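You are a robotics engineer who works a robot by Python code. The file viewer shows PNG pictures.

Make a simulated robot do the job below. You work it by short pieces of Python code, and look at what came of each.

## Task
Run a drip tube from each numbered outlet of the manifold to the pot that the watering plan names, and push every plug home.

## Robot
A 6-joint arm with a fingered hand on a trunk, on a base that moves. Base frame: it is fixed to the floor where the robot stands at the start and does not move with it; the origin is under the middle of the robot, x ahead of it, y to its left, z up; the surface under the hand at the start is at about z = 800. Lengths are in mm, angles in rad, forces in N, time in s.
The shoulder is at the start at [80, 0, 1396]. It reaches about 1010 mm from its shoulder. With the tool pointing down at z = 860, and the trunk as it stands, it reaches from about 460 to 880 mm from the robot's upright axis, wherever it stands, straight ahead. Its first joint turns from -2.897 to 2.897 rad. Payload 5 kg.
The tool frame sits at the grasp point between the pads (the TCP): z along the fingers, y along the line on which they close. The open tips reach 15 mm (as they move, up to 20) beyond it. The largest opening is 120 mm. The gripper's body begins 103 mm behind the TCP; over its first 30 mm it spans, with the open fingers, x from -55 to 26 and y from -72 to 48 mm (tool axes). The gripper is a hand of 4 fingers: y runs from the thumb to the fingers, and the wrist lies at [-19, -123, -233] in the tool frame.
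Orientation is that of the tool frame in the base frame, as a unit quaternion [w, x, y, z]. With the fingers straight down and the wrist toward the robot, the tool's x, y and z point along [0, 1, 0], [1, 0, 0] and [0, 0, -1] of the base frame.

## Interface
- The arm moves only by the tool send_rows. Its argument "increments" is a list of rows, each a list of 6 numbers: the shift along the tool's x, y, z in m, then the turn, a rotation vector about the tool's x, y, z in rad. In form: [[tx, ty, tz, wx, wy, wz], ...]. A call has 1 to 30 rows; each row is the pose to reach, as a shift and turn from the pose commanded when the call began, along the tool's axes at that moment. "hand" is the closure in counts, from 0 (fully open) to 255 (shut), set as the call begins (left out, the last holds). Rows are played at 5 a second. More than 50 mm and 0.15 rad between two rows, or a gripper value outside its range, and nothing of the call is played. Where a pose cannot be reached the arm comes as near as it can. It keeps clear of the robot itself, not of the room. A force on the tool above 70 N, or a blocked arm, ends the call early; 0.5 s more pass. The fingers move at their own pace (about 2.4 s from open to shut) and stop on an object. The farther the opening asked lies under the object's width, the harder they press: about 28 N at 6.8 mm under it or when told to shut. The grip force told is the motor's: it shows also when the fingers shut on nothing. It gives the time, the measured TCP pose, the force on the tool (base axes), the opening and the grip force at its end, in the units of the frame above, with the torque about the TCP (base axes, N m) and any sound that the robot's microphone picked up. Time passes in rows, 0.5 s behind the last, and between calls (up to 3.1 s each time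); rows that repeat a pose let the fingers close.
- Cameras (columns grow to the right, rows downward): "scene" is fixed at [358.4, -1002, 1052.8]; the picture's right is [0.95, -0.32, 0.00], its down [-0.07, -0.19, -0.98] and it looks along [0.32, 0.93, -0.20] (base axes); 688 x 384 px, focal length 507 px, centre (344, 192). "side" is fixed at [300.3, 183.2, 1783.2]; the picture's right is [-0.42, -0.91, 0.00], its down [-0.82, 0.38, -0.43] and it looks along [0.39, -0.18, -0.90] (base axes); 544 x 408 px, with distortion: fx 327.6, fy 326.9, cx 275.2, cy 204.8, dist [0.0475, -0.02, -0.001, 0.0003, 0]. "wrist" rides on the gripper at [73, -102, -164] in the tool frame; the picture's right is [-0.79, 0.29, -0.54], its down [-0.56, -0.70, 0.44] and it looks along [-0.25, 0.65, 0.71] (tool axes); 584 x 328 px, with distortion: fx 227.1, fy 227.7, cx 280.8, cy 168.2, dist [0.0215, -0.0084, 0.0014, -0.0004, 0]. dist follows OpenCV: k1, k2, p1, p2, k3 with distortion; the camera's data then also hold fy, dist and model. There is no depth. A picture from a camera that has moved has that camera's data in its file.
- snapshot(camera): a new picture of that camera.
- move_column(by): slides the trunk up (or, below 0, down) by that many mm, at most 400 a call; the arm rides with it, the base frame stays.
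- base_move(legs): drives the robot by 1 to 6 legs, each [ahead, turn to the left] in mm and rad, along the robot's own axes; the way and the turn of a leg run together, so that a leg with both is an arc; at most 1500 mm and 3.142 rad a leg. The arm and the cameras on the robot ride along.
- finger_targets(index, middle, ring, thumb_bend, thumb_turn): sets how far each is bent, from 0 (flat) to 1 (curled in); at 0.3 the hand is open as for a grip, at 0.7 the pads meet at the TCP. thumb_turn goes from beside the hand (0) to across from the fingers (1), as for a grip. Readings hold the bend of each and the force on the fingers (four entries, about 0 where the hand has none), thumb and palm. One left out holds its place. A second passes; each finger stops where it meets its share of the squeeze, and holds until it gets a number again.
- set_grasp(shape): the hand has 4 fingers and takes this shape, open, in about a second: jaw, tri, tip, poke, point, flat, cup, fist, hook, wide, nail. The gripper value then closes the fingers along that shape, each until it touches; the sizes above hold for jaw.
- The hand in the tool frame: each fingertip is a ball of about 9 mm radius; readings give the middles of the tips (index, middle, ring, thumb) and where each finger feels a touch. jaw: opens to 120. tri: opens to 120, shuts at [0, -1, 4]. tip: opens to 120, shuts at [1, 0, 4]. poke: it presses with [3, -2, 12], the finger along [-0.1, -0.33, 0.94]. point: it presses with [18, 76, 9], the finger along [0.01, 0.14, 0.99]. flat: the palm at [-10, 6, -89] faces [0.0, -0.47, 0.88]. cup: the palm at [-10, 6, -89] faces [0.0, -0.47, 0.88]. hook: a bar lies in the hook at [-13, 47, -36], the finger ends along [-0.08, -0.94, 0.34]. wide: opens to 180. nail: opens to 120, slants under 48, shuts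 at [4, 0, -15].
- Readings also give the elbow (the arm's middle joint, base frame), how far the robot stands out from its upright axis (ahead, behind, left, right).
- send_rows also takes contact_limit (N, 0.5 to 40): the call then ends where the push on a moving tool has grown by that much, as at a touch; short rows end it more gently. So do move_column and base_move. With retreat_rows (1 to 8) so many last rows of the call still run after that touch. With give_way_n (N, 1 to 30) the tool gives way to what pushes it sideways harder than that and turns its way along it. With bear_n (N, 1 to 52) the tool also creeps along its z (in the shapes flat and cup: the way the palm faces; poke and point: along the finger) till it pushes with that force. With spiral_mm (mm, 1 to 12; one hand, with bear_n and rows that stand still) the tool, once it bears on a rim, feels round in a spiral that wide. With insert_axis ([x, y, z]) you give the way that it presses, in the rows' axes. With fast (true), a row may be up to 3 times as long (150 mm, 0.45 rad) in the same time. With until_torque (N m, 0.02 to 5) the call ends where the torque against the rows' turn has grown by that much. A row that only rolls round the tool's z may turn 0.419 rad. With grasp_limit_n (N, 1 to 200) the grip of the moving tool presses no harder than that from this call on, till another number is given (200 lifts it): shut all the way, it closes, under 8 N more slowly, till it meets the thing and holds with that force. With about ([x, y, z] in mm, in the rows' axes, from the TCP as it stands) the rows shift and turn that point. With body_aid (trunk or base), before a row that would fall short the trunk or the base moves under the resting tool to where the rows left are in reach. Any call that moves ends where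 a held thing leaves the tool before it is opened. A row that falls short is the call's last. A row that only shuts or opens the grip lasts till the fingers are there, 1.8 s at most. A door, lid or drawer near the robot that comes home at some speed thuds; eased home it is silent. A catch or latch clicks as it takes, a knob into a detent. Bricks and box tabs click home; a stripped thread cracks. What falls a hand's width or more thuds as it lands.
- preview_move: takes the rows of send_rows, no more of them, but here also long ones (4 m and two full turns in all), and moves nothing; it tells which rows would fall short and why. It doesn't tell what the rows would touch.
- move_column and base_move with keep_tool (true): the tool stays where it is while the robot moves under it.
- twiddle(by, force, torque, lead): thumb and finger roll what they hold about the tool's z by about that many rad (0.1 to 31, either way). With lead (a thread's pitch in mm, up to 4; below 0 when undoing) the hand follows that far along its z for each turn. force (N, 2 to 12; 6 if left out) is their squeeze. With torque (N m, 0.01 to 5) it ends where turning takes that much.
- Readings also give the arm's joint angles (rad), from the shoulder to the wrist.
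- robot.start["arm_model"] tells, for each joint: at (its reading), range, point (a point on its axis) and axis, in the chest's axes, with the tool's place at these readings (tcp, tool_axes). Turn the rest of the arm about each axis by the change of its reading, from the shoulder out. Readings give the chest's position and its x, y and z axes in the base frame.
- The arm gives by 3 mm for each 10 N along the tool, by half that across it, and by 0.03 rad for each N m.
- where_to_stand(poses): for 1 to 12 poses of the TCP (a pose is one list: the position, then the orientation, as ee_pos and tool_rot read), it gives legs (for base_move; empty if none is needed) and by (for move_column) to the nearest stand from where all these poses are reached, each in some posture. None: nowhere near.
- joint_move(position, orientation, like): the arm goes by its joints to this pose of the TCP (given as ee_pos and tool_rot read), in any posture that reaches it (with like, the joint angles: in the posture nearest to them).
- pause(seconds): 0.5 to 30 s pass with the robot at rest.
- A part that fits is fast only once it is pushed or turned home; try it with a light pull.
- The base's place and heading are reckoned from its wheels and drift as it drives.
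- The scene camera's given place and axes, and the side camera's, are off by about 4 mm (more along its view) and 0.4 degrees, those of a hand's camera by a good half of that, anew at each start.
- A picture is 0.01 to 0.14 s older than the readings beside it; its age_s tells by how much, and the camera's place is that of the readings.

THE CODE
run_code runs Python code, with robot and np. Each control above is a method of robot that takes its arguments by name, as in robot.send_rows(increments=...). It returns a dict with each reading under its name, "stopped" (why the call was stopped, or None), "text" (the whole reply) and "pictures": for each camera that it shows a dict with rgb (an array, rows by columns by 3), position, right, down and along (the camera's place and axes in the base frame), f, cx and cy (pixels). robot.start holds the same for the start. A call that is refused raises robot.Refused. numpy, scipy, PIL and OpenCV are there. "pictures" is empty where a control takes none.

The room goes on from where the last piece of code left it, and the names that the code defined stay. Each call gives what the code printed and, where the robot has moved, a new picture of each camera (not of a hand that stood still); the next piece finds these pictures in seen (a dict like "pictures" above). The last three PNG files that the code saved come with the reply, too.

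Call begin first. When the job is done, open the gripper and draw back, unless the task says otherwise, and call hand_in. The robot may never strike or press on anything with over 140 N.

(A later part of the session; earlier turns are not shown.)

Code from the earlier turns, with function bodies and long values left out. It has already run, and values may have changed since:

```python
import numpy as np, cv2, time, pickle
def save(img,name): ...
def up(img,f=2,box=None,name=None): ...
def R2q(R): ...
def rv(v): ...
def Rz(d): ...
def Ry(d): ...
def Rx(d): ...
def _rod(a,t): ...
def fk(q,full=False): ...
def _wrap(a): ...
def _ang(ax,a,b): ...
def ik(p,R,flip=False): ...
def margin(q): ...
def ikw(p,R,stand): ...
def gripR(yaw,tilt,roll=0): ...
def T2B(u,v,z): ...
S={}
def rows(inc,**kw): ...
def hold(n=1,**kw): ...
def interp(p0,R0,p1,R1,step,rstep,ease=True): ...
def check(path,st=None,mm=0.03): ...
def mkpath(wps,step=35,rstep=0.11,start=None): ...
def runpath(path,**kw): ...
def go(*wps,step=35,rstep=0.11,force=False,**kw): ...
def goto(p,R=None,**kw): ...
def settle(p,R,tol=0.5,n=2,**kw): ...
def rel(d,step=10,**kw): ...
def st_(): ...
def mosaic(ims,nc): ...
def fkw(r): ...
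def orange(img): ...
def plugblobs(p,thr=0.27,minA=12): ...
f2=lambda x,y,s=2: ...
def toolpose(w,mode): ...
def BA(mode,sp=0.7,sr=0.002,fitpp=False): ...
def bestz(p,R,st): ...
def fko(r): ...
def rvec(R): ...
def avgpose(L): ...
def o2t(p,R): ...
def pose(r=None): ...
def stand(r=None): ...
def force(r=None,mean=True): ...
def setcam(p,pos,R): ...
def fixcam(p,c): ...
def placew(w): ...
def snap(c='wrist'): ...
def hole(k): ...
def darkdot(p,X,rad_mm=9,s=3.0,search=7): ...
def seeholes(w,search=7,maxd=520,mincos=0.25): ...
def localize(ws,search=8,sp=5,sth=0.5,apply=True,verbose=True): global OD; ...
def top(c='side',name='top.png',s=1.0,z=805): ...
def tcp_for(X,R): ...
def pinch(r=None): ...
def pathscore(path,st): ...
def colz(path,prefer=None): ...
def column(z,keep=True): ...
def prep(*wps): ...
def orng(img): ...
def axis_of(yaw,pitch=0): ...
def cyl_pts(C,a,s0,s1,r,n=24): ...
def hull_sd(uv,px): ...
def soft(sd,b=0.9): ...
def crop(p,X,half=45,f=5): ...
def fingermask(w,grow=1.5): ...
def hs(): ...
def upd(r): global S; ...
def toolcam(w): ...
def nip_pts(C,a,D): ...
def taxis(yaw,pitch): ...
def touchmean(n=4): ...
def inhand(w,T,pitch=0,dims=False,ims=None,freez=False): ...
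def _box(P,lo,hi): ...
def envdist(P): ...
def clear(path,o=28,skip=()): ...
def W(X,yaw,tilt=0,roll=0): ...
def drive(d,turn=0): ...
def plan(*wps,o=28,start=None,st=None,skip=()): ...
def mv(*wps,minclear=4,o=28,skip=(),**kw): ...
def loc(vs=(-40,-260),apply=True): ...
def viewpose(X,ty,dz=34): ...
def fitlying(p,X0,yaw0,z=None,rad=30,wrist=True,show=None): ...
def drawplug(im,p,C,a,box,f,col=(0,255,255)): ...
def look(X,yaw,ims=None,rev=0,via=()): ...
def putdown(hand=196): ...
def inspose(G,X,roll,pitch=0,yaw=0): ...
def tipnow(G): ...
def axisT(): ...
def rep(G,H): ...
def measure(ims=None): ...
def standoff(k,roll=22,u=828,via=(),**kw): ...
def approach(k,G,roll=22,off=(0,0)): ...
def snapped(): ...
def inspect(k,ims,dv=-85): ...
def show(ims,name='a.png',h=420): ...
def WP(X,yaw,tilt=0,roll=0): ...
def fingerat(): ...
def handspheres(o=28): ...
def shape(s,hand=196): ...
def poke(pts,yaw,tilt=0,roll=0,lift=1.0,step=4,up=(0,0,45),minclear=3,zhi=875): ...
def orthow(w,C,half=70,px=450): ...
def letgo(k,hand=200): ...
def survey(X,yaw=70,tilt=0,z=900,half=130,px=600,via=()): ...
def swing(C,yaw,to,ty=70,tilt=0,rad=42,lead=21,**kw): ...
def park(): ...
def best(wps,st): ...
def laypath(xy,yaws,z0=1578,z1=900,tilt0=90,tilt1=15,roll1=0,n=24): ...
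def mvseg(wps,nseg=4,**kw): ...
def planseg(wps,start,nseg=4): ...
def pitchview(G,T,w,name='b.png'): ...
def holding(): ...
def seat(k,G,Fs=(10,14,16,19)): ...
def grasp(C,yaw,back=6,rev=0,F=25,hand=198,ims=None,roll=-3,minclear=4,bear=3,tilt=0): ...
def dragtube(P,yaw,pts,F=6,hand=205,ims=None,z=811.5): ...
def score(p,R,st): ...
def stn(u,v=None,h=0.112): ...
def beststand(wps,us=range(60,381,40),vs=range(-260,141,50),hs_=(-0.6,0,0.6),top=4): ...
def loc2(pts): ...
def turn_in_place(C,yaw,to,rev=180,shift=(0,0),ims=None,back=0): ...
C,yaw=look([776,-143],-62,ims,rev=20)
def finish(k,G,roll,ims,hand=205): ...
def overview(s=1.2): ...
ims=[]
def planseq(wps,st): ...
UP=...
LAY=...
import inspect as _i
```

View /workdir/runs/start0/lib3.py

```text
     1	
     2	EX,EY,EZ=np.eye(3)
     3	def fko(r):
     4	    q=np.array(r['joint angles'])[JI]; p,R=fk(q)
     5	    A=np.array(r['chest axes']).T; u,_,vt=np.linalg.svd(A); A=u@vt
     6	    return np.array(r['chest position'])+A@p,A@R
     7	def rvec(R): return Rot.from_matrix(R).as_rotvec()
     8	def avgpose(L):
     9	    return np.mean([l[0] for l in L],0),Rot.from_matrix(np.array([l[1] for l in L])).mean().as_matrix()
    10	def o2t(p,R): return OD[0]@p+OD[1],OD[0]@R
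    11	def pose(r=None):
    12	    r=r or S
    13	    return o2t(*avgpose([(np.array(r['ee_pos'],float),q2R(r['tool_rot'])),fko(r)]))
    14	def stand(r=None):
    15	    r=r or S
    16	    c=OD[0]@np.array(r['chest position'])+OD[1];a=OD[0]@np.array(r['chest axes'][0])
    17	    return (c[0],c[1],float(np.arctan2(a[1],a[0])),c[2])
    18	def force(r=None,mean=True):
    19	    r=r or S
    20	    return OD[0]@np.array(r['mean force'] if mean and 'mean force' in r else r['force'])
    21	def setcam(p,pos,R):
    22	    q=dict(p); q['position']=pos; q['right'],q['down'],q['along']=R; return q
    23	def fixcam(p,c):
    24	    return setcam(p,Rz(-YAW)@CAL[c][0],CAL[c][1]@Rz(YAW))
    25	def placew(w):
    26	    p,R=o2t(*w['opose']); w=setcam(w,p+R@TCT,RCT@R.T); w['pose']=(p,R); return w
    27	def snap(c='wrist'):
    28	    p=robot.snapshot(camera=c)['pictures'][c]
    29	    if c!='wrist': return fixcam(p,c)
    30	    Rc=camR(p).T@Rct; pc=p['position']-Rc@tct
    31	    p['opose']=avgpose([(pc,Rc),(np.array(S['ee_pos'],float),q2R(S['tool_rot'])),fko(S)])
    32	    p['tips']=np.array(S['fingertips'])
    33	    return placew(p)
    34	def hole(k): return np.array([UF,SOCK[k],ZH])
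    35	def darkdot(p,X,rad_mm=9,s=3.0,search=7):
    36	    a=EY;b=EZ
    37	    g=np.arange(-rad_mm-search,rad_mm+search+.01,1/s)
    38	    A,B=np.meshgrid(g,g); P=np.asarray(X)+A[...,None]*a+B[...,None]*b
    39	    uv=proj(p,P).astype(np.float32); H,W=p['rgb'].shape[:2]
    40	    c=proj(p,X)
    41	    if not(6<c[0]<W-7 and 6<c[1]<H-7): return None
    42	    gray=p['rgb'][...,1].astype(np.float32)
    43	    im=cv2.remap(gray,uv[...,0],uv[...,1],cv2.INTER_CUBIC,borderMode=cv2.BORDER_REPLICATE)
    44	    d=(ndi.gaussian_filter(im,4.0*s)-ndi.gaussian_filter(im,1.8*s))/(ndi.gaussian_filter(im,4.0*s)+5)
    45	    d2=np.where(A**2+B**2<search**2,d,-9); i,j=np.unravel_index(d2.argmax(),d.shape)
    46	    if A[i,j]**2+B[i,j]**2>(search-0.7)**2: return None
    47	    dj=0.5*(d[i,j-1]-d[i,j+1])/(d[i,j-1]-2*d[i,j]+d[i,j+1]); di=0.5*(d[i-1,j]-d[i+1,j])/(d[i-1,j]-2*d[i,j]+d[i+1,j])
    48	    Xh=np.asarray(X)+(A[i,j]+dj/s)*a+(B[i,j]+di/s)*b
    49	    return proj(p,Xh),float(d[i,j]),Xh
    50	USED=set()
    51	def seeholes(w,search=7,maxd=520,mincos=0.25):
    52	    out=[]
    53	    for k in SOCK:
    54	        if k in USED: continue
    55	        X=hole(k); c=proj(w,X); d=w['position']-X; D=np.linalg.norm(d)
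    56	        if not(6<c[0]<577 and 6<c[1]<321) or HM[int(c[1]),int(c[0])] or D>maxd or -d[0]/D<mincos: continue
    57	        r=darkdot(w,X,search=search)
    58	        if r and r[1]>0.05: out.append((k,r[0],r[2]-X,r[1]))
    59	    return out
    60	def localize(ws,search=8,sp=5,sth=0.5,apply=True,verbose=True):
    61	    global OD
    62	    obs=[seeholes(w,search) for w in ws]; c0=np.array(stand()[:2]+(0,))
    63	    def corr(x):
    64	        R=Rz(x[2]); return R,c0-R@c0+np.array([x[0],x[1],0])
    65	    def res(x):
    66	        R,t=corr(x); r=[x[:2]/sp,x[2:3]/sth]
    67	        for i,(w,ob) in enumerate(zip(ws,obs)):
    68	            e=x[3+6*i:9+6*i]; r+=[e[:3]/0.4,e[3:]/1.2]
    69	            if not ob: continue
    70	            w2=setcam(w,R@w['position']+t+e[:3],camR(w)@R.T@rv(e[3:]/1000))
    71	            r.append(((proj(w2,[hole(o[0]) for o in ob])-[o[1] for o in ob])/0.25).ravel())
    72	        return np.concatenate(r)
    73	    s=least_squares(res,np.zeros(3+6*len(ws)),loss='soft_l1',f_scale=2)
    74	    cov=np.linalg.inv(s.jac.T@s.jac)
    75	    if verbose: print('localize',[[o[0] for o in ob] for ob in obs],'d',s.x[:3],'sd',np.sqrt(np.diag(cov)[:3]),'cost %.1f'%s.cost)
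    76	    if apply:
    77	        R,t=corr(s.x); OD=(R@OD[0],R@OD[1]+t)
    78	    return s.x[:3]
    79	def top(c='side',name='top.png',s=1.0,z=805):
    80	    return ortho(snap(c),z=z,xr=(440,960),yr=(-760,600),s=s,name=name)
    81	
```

View /workdir/runs/start0/lib4.py

```text
     1	
     2	PC=np.array([0.7,-0.6,4.3]); TILT=30; ZT=800.7; ZP=ZT+7.5
     3	def tcp_for(X,R): return np.asarray(X,float)-R@PC
     4	def pinch(r=None):
     5	    p,R=pose(r); return p+R@PC
     6	def pathscore(path,st): return min(score(p,R,st) for p,R in path)
     7	def colz(path,prefer=None):
     8	    st=stand(); zs=np.arange(1150,1551,25.); sub=path[::2]+[path[-1]]
     9	    s=np.array([pathscore(sub,st[:3]+(z,)) for z in zs])
    10	    s2=np.minimum(s,0.3)-np.abs(zs-st[3])/4000
    11	    i=int(np.argmax(s2)); return zs[i],s[i]
    12	def column(z,keep=True):
    13	    by=z-S['chest position'][2]
    14	    if abs(by)>14:
    15	        return upd(robot.move_column(by=float(np.clip(by,-400,400)),keep_tool=keep))
    16	def prep(*wps):
    17	    "set the trunk height for this path"
    18	    path=[pose()]+mkpath(wps); z,s=colz(path)
    19	    if s<0.0: raise RuntimeError('no trunk height: z %d score %.2f'%(z,s))
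    20	    column(z); return z,s
    21	def orng(img):
    22	    f=img.astype(np.float32); return np.clip(f[...,0]-1.22*f[...,1],0,None)
    23	def axis_of(yaw,pitch=0):
    24	    y,p=np.radians([yaw,pitch]); return np.array([np.cos(y)*np.cos(p),np.sin(y)*np.cos(p),np.sin(p)])
    25	def cyl_pts(C,a,s0,s1,r,n=24):
    26	    e1=np.cross(a,EZ if abs(a[2])<.9 else EX); e1/=np.linalg.norm(e1); e2=np.cross(a,e1)
    27	    t=np.linspace(0,2*np.pi,n,endpoint=False); ring=np.cos(t)[:,None]*e1+np.sin(t)[:,None]*e2
    28	    return np.vstack([C+a*s0+r*ring,C+a*s1+r*ring])
    29	from scipy.spatial import ConvexHull
    30	def hull_sd(uv,px):
    31	    h=ConvexHull(uv); return (px@h.equations[:,:2].T+h.equations[:,2]).max(1)
    32	from scipy.special import erf
    33	def soft(sd,b=0.9): return 0.5*(1-erf(sd/(b*2**.5)))
    34	def drawplug(im,p,C,a,box,f,col=(0,255,255)):
    35	    for s0,s1,r in((-14,14,7.5),(14,28,2.7)):
    36	        uv=proj(p,cyl_pts(C,a,s0,s1,r)); h=ConvexHull(uv)
    37	        pts=((uv[h.vertices]-box[:2]+.5)*f-.5)
    38	        cv2.polylines(im,[np.round(pts*8).astype(np.int32)],True,col,1,cv2.LINE_AA,3)
    39	def crop(p,X,half=45,f=5):
    40	    c=proj(p,X); H,W=p['rgb'].shape[:2]
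    41	    x0=int(np.clip(c[0]-half,0,W-2*half)); y0=int(np.clip(c[1]-half,0,H-2*half))
    42	    box=np.array([x0,y0,x0+2*half,y0+2*half]); return up(p['rgb'],f,box),box
    43	def fingermask(w,grow=1.5):
    44	    "pixels hidden by the thumb and index tips (rough capsules)"
    45	    p,R=w['pose']; m=np.zeros(w['rgb'].shape[:2],np.uint8); T=w['tips']
    46	    th=T[3]; ix=T[0]
    47	    for a,b,r in((th,th+[0,-14,-28],9.8),(th+[0,-14,-28],th+[0,-27,-68],11.5),(ix,ix+[3,12,-26],9.3)):
    48	        for t in np.linspace(0,1,8):
    49	            X=p+R@(a+(b-a)*t); c=proj(w,X); rr=r*w['f']/((X-w['position'])@camR(w)[2])*1.05+grow
    50	            cv2.circle(m,(int(c[0]*8),int(c[1]*8)),int(rr*8),1,-1,8,3)
    51	    return m>0
    52	def fitlying(p,X0,yaw0,z=None,rad=25,wrist=True,show=None):
    53	    z=ZP if z is None else z
    54	    o=orng(p['rgb']); X0=np.array([X0[0],X0[1],z])
    55	    lab,n=ndi.label(o>22); best=None
    56	    for i in range(1,n+1):
    57	        ys,xs=np.nonzero(lab==i)
    58	        if len(xs)<(25 if wrist else 6): continue
    59	        X=onz(p,np.array([xs.mean(),ys.mean()]),z); d=np.linalg.norm(X-X0)
    60	        if d<rad and(best is None or d<best[0]): best=(d,X,xs,ys)
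    61	    if best is None: raise RuntimeError('plug not seen')
    62	    _,X,xs,ys=best; H,W=o.shape
    63	    yy,xx=np.mgrid[max(0,ys.min()-6):min(H,ys.max()+7),max(0,xs.min()-6):min(W,xs.max()+7)]
    64	    lev=np.percentile(o[ys,xs],50); ok=np.ones(xx.shape,bool)
    65	    if wrist: ok=~fingermask(p)[yy,xx]
    66	    px=np.c_[xx[ok],yy[ok]].astype(float); val=np.clip(o[yy,xx][ok]/lev,0,1)
    67	    def res(x): return soft(hull_sd(proj(p,cyl_pts(np.array([x[0],x[1],z]),axis_of(x[2]),-14,14,7.5)),px))-val
    68	    s=min((least_squares(res,[X[0],X[1],yaw0+d],diff_step=None,x_scale=[1,1,3],max_nfev=30) for d in(0,-35,35)),key=lambda s:s.cost)
    69	    C=np.array([s.x[0],s.x[1],z]); yaw=(s.x[2]-yaw0+90)%180-90+yaw0
    70	    im,box=crop(p,C,45 if wrist else 15,5 if wrist else 15); drawplug(im,p,C,axis_of(yaw),box,5 if wrist else 15)
    71	    if show is not None: show.append(im)
    72	    return C,yaw,float(np.sqrt(2*s.cost/max(1,val.sum())))
    73	
```

View /workdir/runs/start0/lib9.py

```text
     1	
     2	def viewpose(X,ty,dz=34):
     3	    R=gripR(ty,0); a=axis_of(ty); n=np.cross(EZ,a)
     4	    return tcp_for(np.array([X[0],X[1],ZP])-50*a+8*n+[0,0,dz],R),R
     5	def fitlying(p,X0,yaw0,z=None,rad=30,wrist=True,show=None):
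     6	    z=ZP if z is None else z
     7	    o=orng(p['rgb']); X0=np.array([X0[0],X0[1],z])
     8	    lab,n=ndi.label(o>20); best=None
     9	    for i in range(1,n+1):
    10	        ys,xs=np.nonzero(lab==i)
    11	        if len(xs)<(25 if wrist else 6): continue
    12	        X=onz(p,np.array([xs.mean(),ys.mean()]),z); d=np.linalg.norm(X-X0)
    13	        if d<rad and(best is None or d<best[0]): best=(d,X,xs,ys)
    14	    if best is None: raise RuntimeError('plug not seen')
    15	    _,X,xs,ys=best; H,W_=o.shape
    16	    yy,xx=np.mgrid[max(0,ys.min()-5):min(H,ys.max()+6),max(0,xs.min()-5):min(W_,xs.max()+6)]
    17	    lev=np.percentile(o[ys,xs],40)
    18	    px=np.c_[xx.ravel(),yy.ravel()].astype(float); val=np.clip(o[yy,xx].ravel()/lev,0,1)
    19	    def res(x): return soft(hull_sd(proj(p,cyl_pts(np.array([x[0],x[1],z]),axis_of(x[2]),-12.3,12.3,6.8)),px),1.1)-val
    20	    s=min((least_squares(res,[X[0],X[1],yaw0+d],x_scale=[1,1,3],max_nfev=30) for d in(0,-45,45)),key=lambda s:s.cost)
    21	    C=np.array([s.x[0],s.x[1],z]); yaw=(s.x[2]-yaw0+90)%180-90+yaw0
    22	    im,box=crop(p,C,45 if wrist else 15,5 if wrist else 15); drawplug(im,p,C,axis_of(yaw),box,5 if wrist else 15)
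    23	    if show is not None: show.append(im)
    24	    return C,yaw,float(np.sqrt(2*s.cost/max(1,val.sum())))
    25	def drawplug(im,p,C,a,box,f,col=(0,255,255)):
    26	    for s0,s1,r in((-12.5,12.5,7),(12.5,28.5,2.5)):
    27	        uv=proj(p,cyl_pts(C,a,s0,s1,r)); h=ConvexHull(uv)
    28	        pts=((uv[h.vertices]-box[:2]+.5)*f-.5)
    29	        cv2.polylines(im,[np.round(pts*8).astype(np.int32)],True,col,1,cv2.LINE_AA,3)
    30	def look(X,yaw,ims=None,rev=0,via=()):
    31	    "rev: tool yaw = plug yaw + rev"
    32	    wp=viewpose(X,yaw+rev); hi=(wp[0]+[0,0,40],wp[1])
    33	    mv(*via,hi,wp,hand=196,grasp_limit_n=200); hold(2)
    34	    C,y,e=fitlying(snap(),X,yaw,show=ims); print('plug',C,'yaw %.1f fit %.2f'%(y,e)); return C,y
    35	def grasp(C,yaw,back=6,rev=0,F=24,hand=198,ims=None,roll=0,minclear=4):
    36	    R=gripR(yaw+rev,0,roll); C=np.array([C[0],C[1],ZP])-back*axis_of(yaw)
    37	    c=clear([(tcp_for(C,R),R)])
    38	    if c[0]<minclear: raise RuntimeError('clearance %s'%(c,))
    39	    if pathscore([(tcp_for(C+[0,0,30],R),R),(tcp_for(C,R),R)],stand())<0.08: prep((tcp_for(C+[0,0,30],R),R),(tcp_for(C,R),R))
    40	    go((tcp_for(C+[0,0,30],R),R),hand=hand,step=20)
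    41	    goto(tcp_for(C+[0,0,12],R),R,step=10); hold(1)
    42	    goto(tcp_for(C+[0,0,-5],R),R,step=1.5,contact_limit=3)
    43	    hold(3,bear_n=3); z=pinch()[2]; print('down at',pinch(),'off',pinch()-C,'touch',S.get('touch'))
    44	    if z>813.5: 
    45	        if ims is not None: ims.append(crop(snap(),pinch(),45,5)[0])
    46	        raise RuntimeError('stopped high')
    47	    hold(7,hand=255,grasp_limit_n=5,bear_n=3)
    48	    rel([0,0,8],step=8); 
    49	    if S['stopped']: raise RuntimeError('lost')
    50	    hold(4,hand=255,grasp_limit_n=12); hold(5,hand=255,grasp_limit_n=F); hs()
    51	    if ims is not None: ims.append(crop(snap(),pinch(),45,5)[0])
    52	    t=S.get('touch')
    53	    if S['stopped'] or not t or t[0] is None or t[3] is None: raise RuntimeError('no hold')
    54	def putdown(hand=196):
    55	    z=pinch()[2]
    56	    if z>822: rel([0,0,822-z],step=10)
    57	    rel([0,0,-20],step=2,contact_limit=2.5); print('put down at',pinch())
    58	    hold(4,hand=hand); rel([0,0,35],step=7)
    59	
```

View /workdir/runs/start0/lib10.py

```text
     1	
     2	DZ=np.array([0,0,1.2]); DIM.update(L=12.5,r=6.8,n=16.5,rn=2.5)
     3	INS=[]
     4	def inspose(G,X,roll,pitch=0,yaw=0):
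     5	    a=G['a']; ax=np.cross(a,EX); Rc=rv(ax/max(1e-9,np.linalg.norm(ax))*np.arccos(np.clip(a[0],-1,1)))
     6	    R=gripR(yaw,pitch,roll)@Rc
     7	    return np.asarray(X,float)-R@G['tip'],R
     8	def tipnow(G):
     9	    p,R=pose(); return p+R@G['tip']
    10	def axisT():
    11	    p,R=pose(); return [float(x) for x in R.T@EX]
    12	def rep(G,H): print('t',S['time'],'tip',tipnow(G)-H,'F',force(),'Tq',OD[0]@np.array(S['ft_torque']),'touch',S.get('touch'))
    13	def measure(ims=None):
    14	    T=touchmean(4); w=snap(); G=inhand(w,T+DZ,ims=ims)
    15	    print('touch',T.mean(0),'fit',G['x'],'tip',G['tip'],'rms %.2f'%G['rms']); return G
    16	def standoff(k,roll=22,u=828,via=(),**kw):
    17	    wps=list(via)+[W([u,SOCK[k],853],0,0,roll)]
    18	    if pathscore(mkpath(wps+[W([885,SOCK[k],853],0,0,roll)]),stand())<0.12: prep(*wps,W([885,SOCK[k],853],0,0,roll))
    19	    mv(*wps,step=15,rstep=0.06,o=14,**kw)
    20	    if S['stopped']: raise RuntimeError('stopped')
    21	def approach(k,G,roll=22,off=(0,0)):
    22	    H=hole(k)+[0,off[0],off[1]]
    23	    print('clear at home',clear([inspose(G,H+[16.5,0,0],roll)],o=10))
    24	    go(inspose(G,H-[14,0,0],roll),step=10); hold(1)
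    25	    go(inspose(G,H-[5,0,0],roll),step=5); hold(2)
    26	    for i in range(2):
    27	        e=H-tipnow(G)
    28	        if np.linalg.norm(e[1:])<0.7: break
    29	        rel(e*[0,.8,.8]); hold(2)
    30	    e0=tipnow(G)-hole(k)
    31	    rel([14,0,0],step=1,contact_limit=3); e1=tipnow(G)-hole(k); print('aim',e0,'contact',e1); return e1
    32	def snapped(): return any('snap' in l or 'click' in l for l in S['extra'])
    33	def seat(k,G,Fs=(9,12,15,18)):
    34	    H=hole(k); e=tipnow(G)-H; got=False
    35	    if e[0]<4.5:
    36	        hold(5,bear_n=9,spiral_mm=4,insert_axis=axisT()); rep(G,H); got=snapped()
    37	        if (tipnow(G)-H)[0]<6: return False
    38	    for F in Fs:
    39	        if got: break
    40	        hold(5,bear_n=F,insert_axis=axisT()); rep(G,H); got=snapped()
    41	    INS.append((k,e,tipnow(G)-H,got))
    42	    return got
    43	def letgo(k,hand=200):
    44	    hold(4,bear_n=1.5,insert_axis=axisT())
    45	    hold(4,hand=hand,grasp_limit_n=200); USED.add(k)
    46	    rel([-28,0,0],step=5); rel([-15,0,45],step=12)
    47	def inspect(k,ims,dv=-85):
    48	    mv(W([790,SOCK[k]+dv,895],40,15,0),step=25); hold(2); w=snap()
    49	    im,box=crop(w,hole(k)-[12,0,0],45,5); drawplug(im,w,hole(k)-[12.5,0,0],EX,box,5); ims.append(im); return w
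    50	def show(ims,name='a.png',h=420):
    51	    save(np.hstack([cv2.resize(i,(int(i.shape[1]*h/i.shape[0]),h)) for i in ims]),name)
    52	
```

```python
print(loc2([(790,-480,55),(790,-230,50)]))
print(np.array(stand()))
ims=[]
C,yaw=look([667,-512],-90,ims,rev=35,via=[W([700,-520,900],0)])
w=snap(); ims.append(orthow(w,C,110,500)); show(ims,h=500); top()
```

```text
localize [['FENNEL', 'PARSLEY'], [5, 6, 7, 8, 9, 10]] d [ 0.53  0.72 -0.04] sd [0.69 1.15 0.1 ] cost 0.4
[ 0.53  0.72 -0.04]
[ 299.25   36.59    0.12 1352.  ]
plug [ 665.33 -505.95  807.5 ] yaw -89.3 fit 0.08
at 1222 s; pictures: scene, wrist, side, a.png, top.png
```

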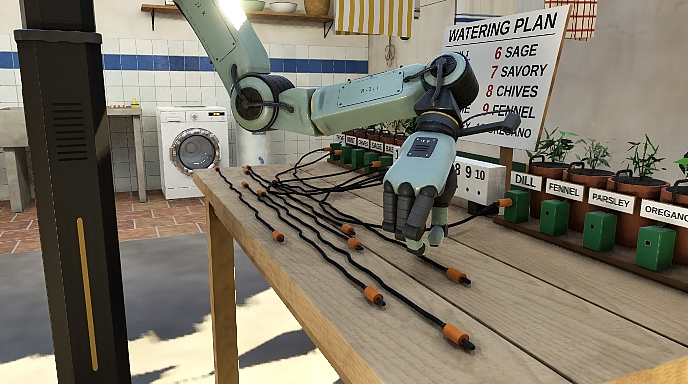

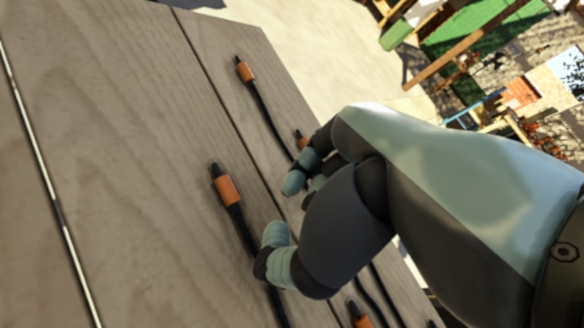

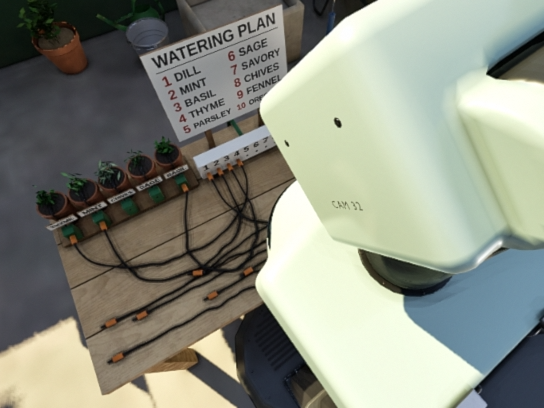

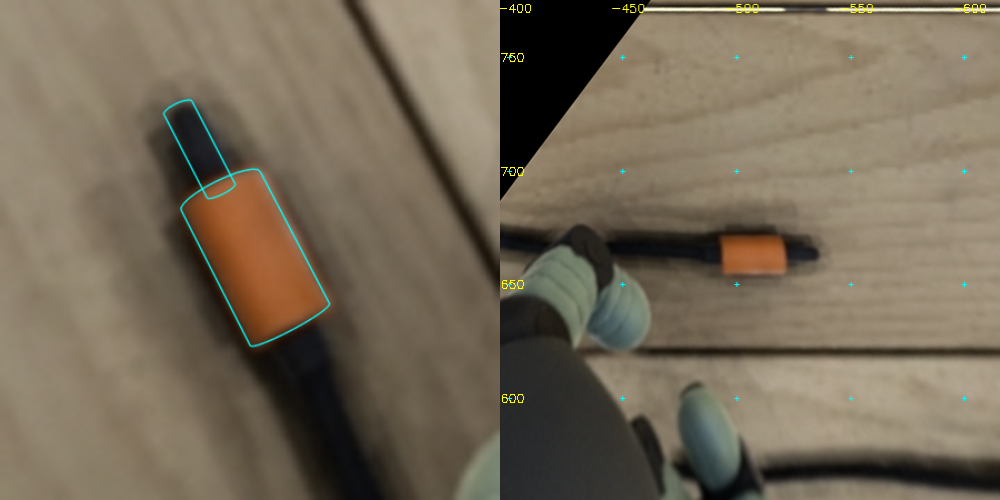

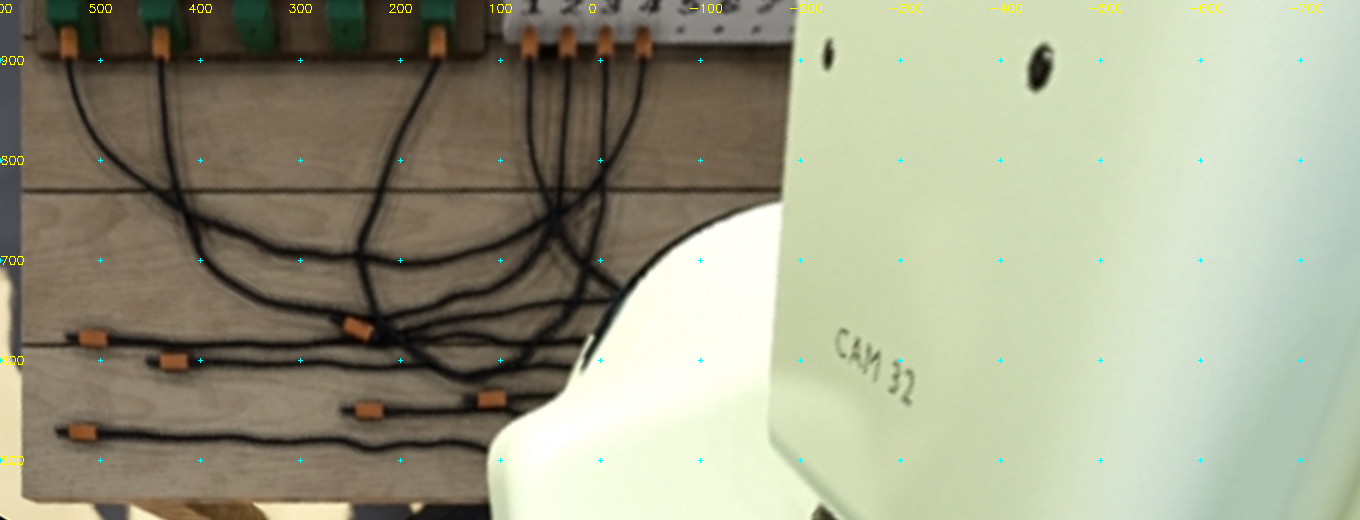

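```python
ims=[]
d=grasp(C,yaw,back=4,rev=14,roll=-1,hand=192,ims=ims); print('depth',d); show(ims)
```

```text
>> stopped in row 9: the force on the tool changed by as much as was asked 
down at [ 665.45 -501.44  809.23] off [0.16 0.51 1.73] touch [[7.6, 18.9, -5.6], None, None, None]
shut 807.8 [[7.0, 7.5, -11.9], None, None, [1.7, -11.6, -13.0]]
held: touch [  5.17   5.17 -14.33   1.9   -9.23 -15.23] open 6.8 grip 25.0 tips [4.9, 10.7, -15.3] [2.5, -14.8, -17.1]
depth -14.783333333333335
at 1233 s; pictures: scene, wrist, side, a.png
```

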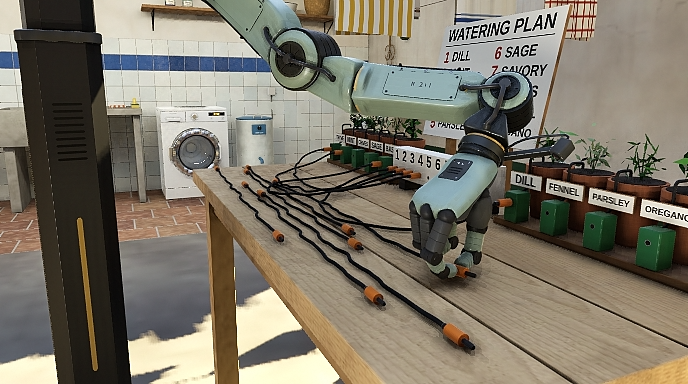

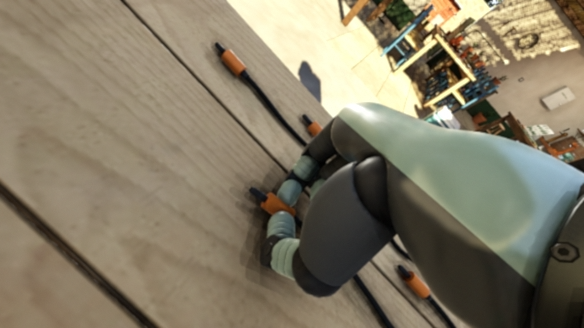

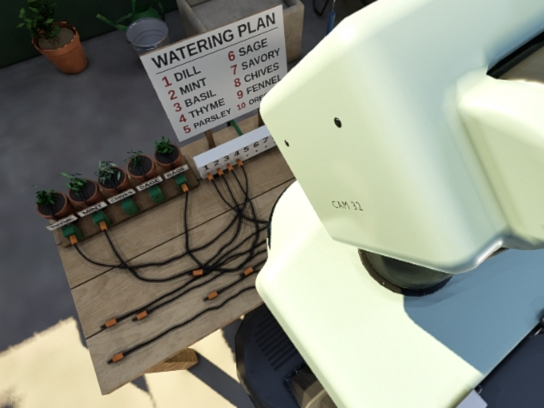

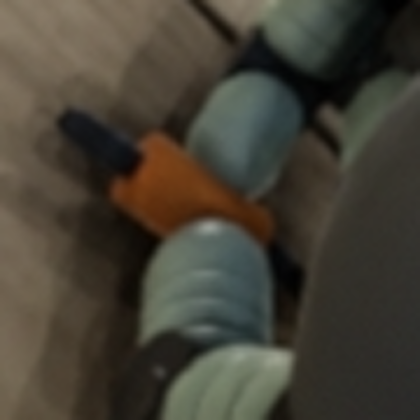

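```python
def seg(wps,**kw):
    for wp in wps:
        r=mv(wp,o=14,**kw); t=S.get('touch')
        print('t',S['time'],pinch(),'F',force(),'depth',None if not holding() else (t[0][2]+t[3][2])/2,'col',stand()[3])
        if r['stopped'] or not holding(): raise RuntimeError('stopped')
seg(UP[1:3],step=20,contact_limit=4)
s1=snap('scene')
seg(UP[3:4],step=20,contact_limit=4)
save(up(s1['rgb'],2),'a.png')
```

```text
t 1238.0 [ 660.35 -587.57  890.93] F [-0.06  0.41 -1.1 ] depth -13.850000000000001 col 1371.5
t 1246.5 [ 646.39 -631.25 1081.11] F [-0.33 -0.27 -0.4 ] depth -12.8 col 1371.4
t 1260.2 [ 672.36 -538.66 1381.96] F [-0.95 -0.52 -0.7 ] depth -12.85 col 1371.4
at 1260 s; pictures: scene, wrist, side, a.png
```

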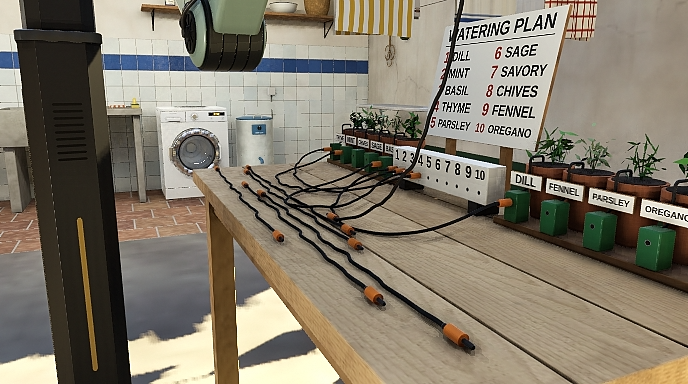

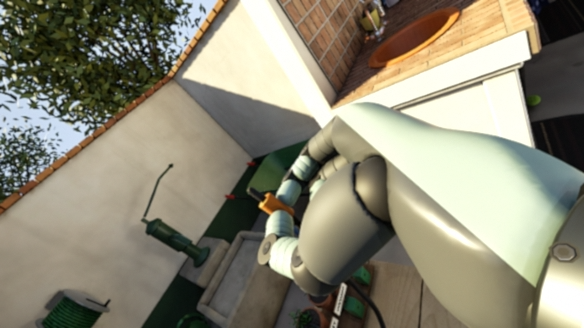

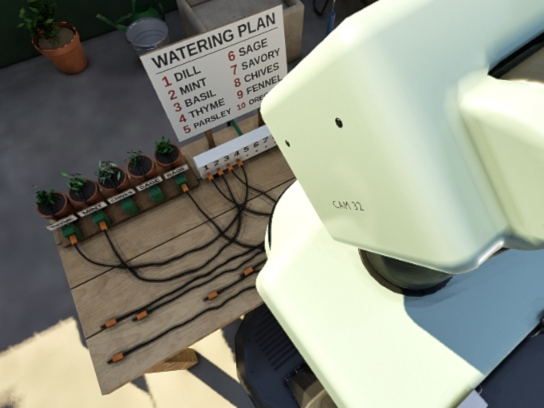

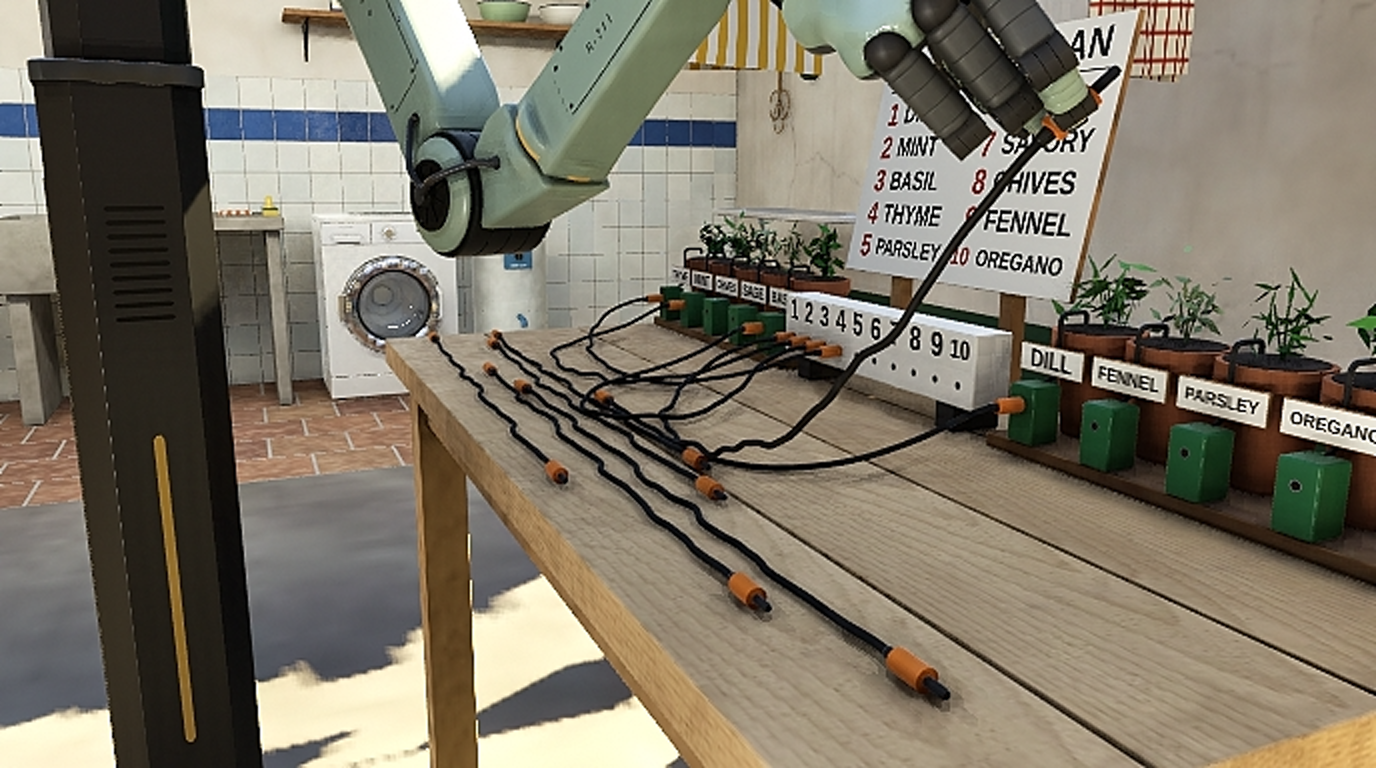

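```python
up(seen['scene']['rgb'],6,(270,140,470,270),'a.png'); print(S['touch'])
```

```text
[[4.0, 3.9, -12.0], None, None, [3.1, -8.3, -13.7]]
at 1260 s; pictures: a.png
```

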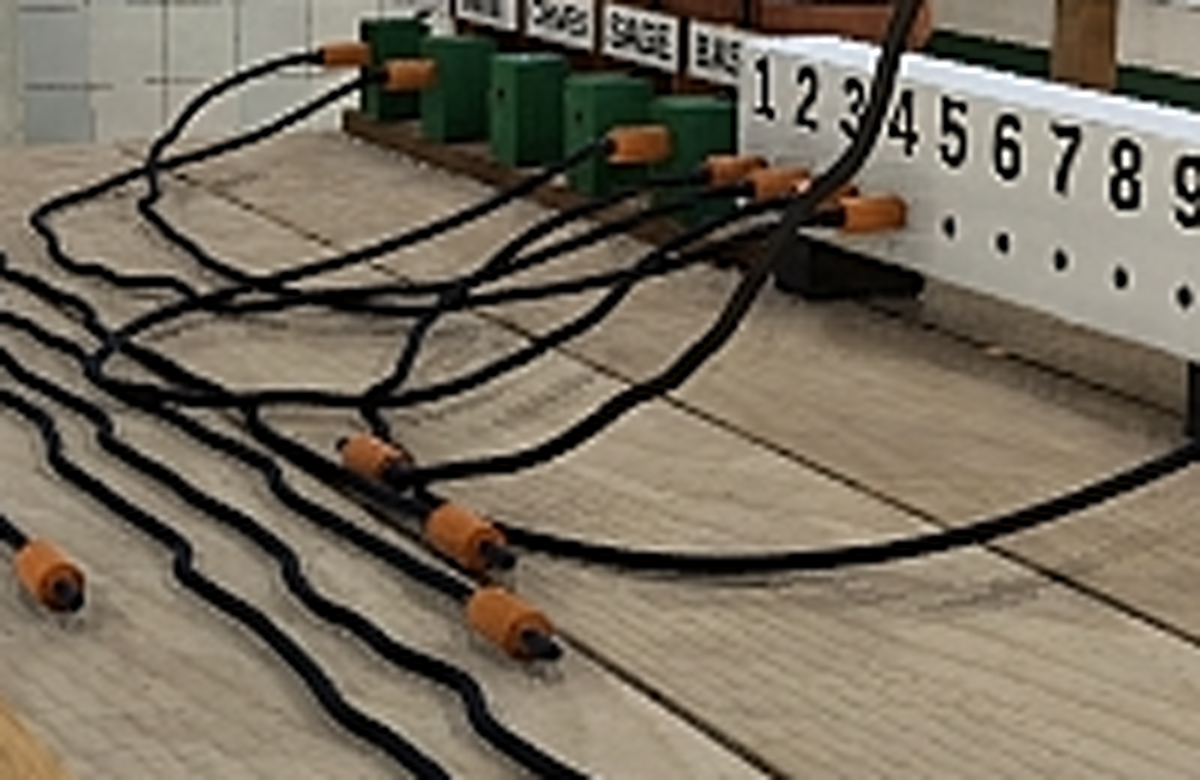

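```python
seg(UP[4:5],step=25)
s1=snap('scene'); up(s1['rgb'],4,(270,60,600,300),'a.png')
```

```text
t 1264.1 [ 719.9  -382.75 1630.03] F [ 0.23 -0.82 -0.5 ] depth -12.899999999999999 col 1371.5
at 1264 s; pictures: scene, wrist, side, a.png
```

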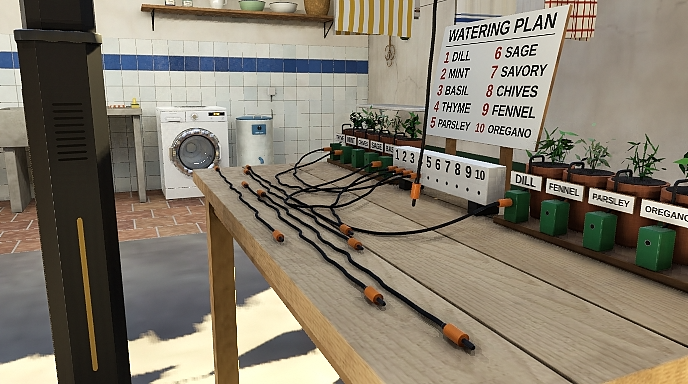

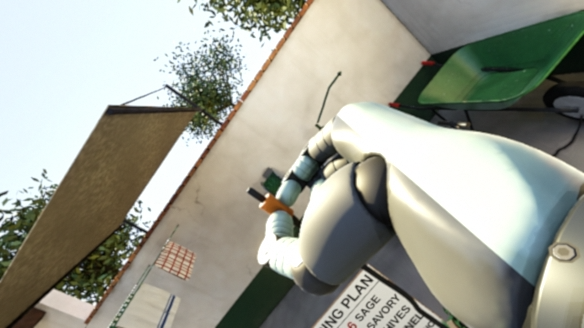

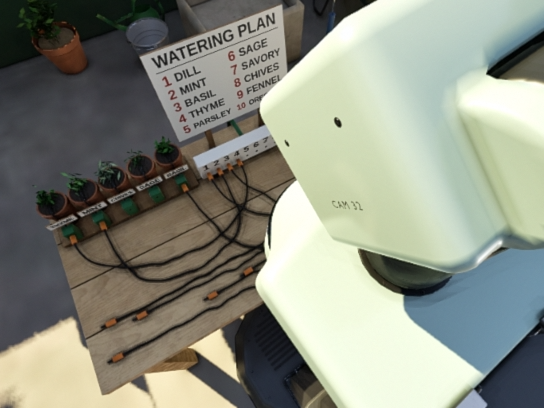

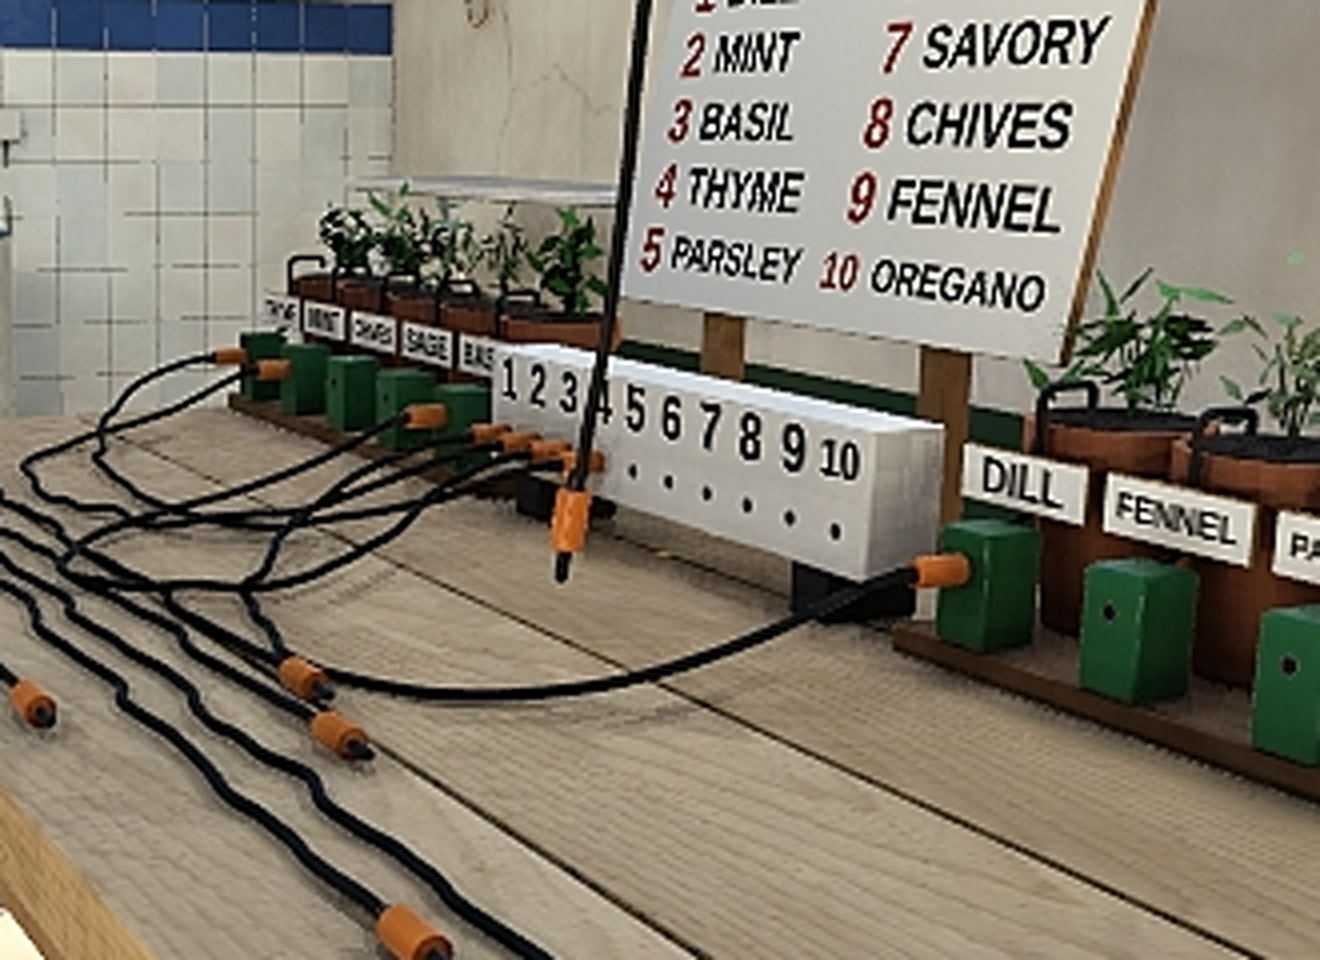

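```python
seg(UP[5:6],step=25); hold(3); ims=[up(snap('scene')['rgb'],3,(270,100,570,300))]
seg(LAY[:4],step=22); ims.append(up(snap('scene')['rgb'],3,(270,100,570,300)))
seg(LAY[4:],step=25); show(ims,h=450)
```

```text
t 1271.2 [ 787.06  -50.38 1626.23] F [-0.41 -0.06 -0.7 ] depth -12.55 col 1371.5
t 1273.2 [ 790.33  -50.46 1587.93] F [ 0.2   1.09 -0.5 ] depth -12.600000000000001 col 1371.5
t 1274.7 [ 791.54 -116.25 1566.66] F [-0.14 -0.49 -0.1 ] depth -12.5 col 1371.5
t 1276.2 [ 783.55 -215.46 1535.23] F [-0.17 -0.79 -0.1 ] depth -12.2 col 1371.4
t 1278.1 [ 775.   -323.82 1469.6 ] F [ 0.88  0.82 -0.6 ] depth -12.55 col 1371.5
t 1281.6 [ 745.09 -537.61 1269.82] F [-0.65  0.56  0.3 ] depth -12.35 col 1371.5
t 1283.4 [ 744.96 -640.13 1169.38] F [-0.29  0.13 -0.9 ] depth -12.1 col 1371.4
t 1284.8 [ 788.37 -659.23 1100.8 ] F [-0.36  0.43  0.7 ] depth -12.399999999999999 col 1371.5
t 1286.3 [ 811.76 -593.16 1009.55] F [ 0.15 -0.62 -0.1 ] depth -12.1 col 1371.5
t 1287.9 [ 813.52 -529.03  910.54] F [-1.34 -0.38  0.2 ] depth -12.45 col 1371.5
t 1289.2 [ 827.53 -511.28  853.33] F [-0.48  0.24  0.6 ] depth -12.899999999999999 col 1371.5
at 1289 s; pictures: scene, wrist, side, a.png
```

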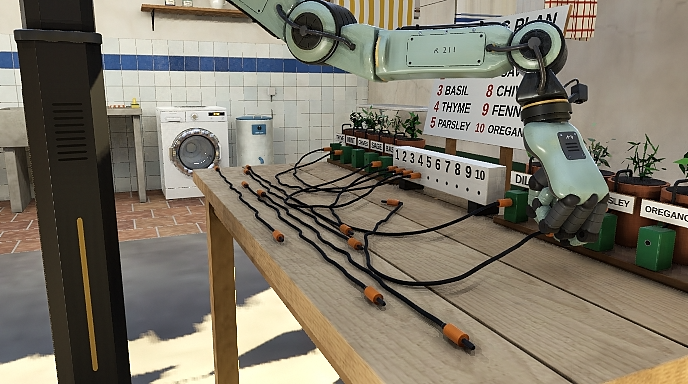

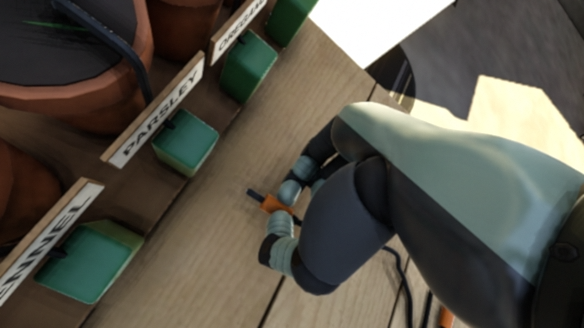

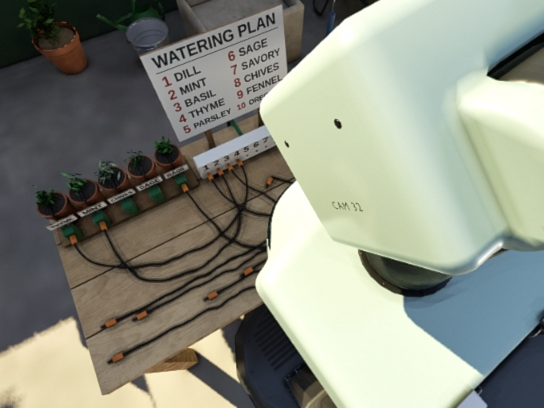

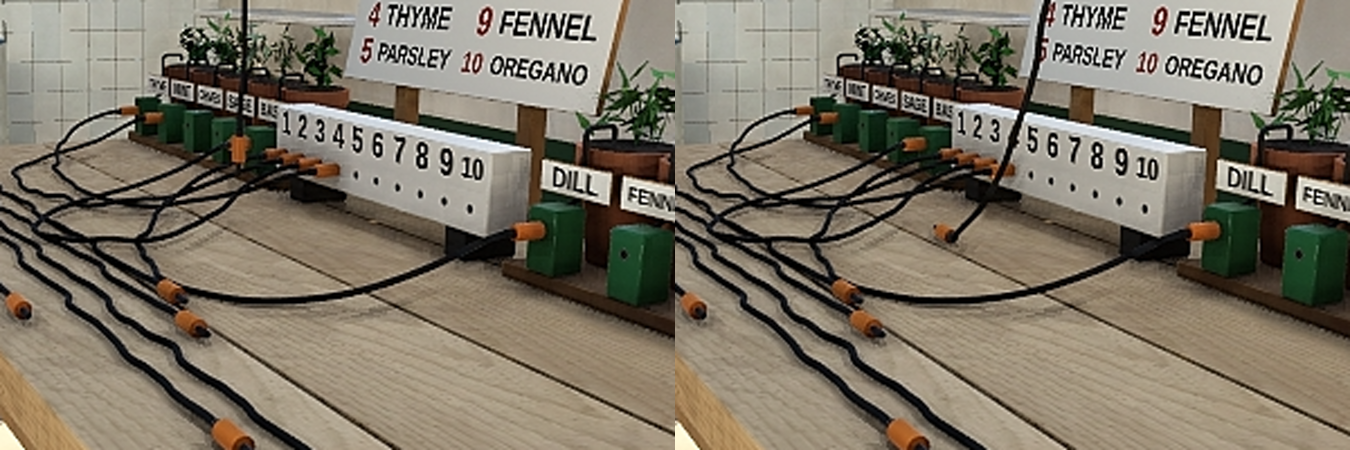

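```python
mv(W([805,-515,830],-8,0,0),o=14,step=15); putdown()
ims=[]
C,yaw=look([809,-515],0,ims); w=snap(); ims.append(orthow(w,C,110,500)); show(ims)
```

```text
>> stopped in row 8: the force on the tool changed by as much as was asked 
put down at [ 805.66 -516.8   812.39]
plug [ 811.76 -521.66  807.5 ] yaw 21.7 fit 0.10
at 1299 s; pictures: scene, wrist, side, a.png
```

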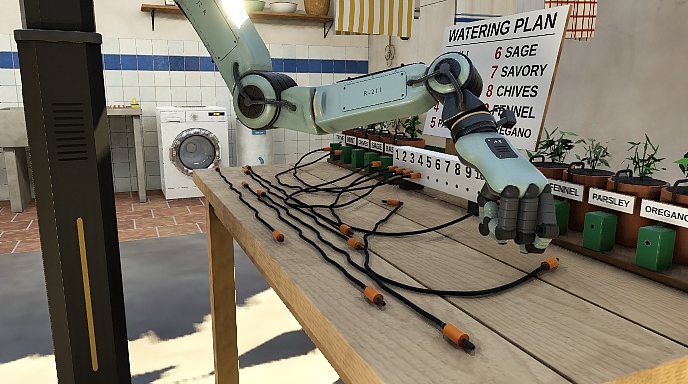

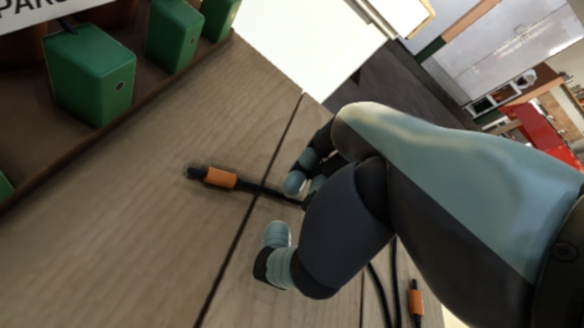

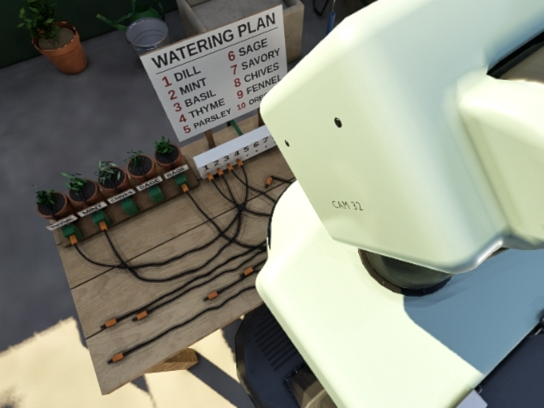

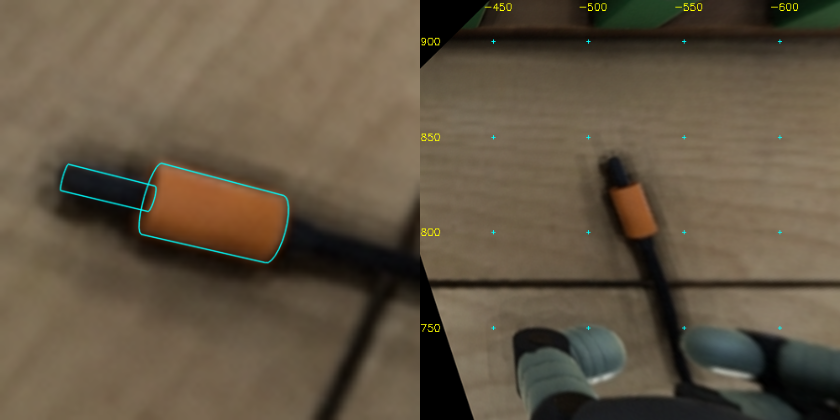

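```python
ims=[]
d=grasp(C,yaw,back=4,rev=0,roll=-1,ims=ims); print('depth',d)
if d<-13.5:
    standoff('PARSLEY',22,via=[W([812,-520,845],12,0,8)]); G=measure(ims)
show(ims)
```

```text
>> stopped in row 10: the force on the tool changed by as much as was asked 
down at [ 807.73 -523.98  809.74] off [-0.31 -0.85  2.24] touch [[7.7, 17.5, -5.4], None, None, None]
shut 808.5 [[6.2, 6.7, -13.3], None, None, [3.1, -9.1, -14.5]]
held: touch [  6.     6.13 -13.63   2.93  -7.8  -15.2 ] open 6.1 grip 25.5 tips [5.6, 11.2, -15.4] [2.2, -13.7, -16.3]
depth -14.416666666666664
touch [  4.49  -1.39 -14.47] fit [ 5.19 -0.71 -0.85] tip [ 38.67  -1.22 -13.28] rms 0.91
at 1317 s; pictures: scene, wrist, side, a.png
```

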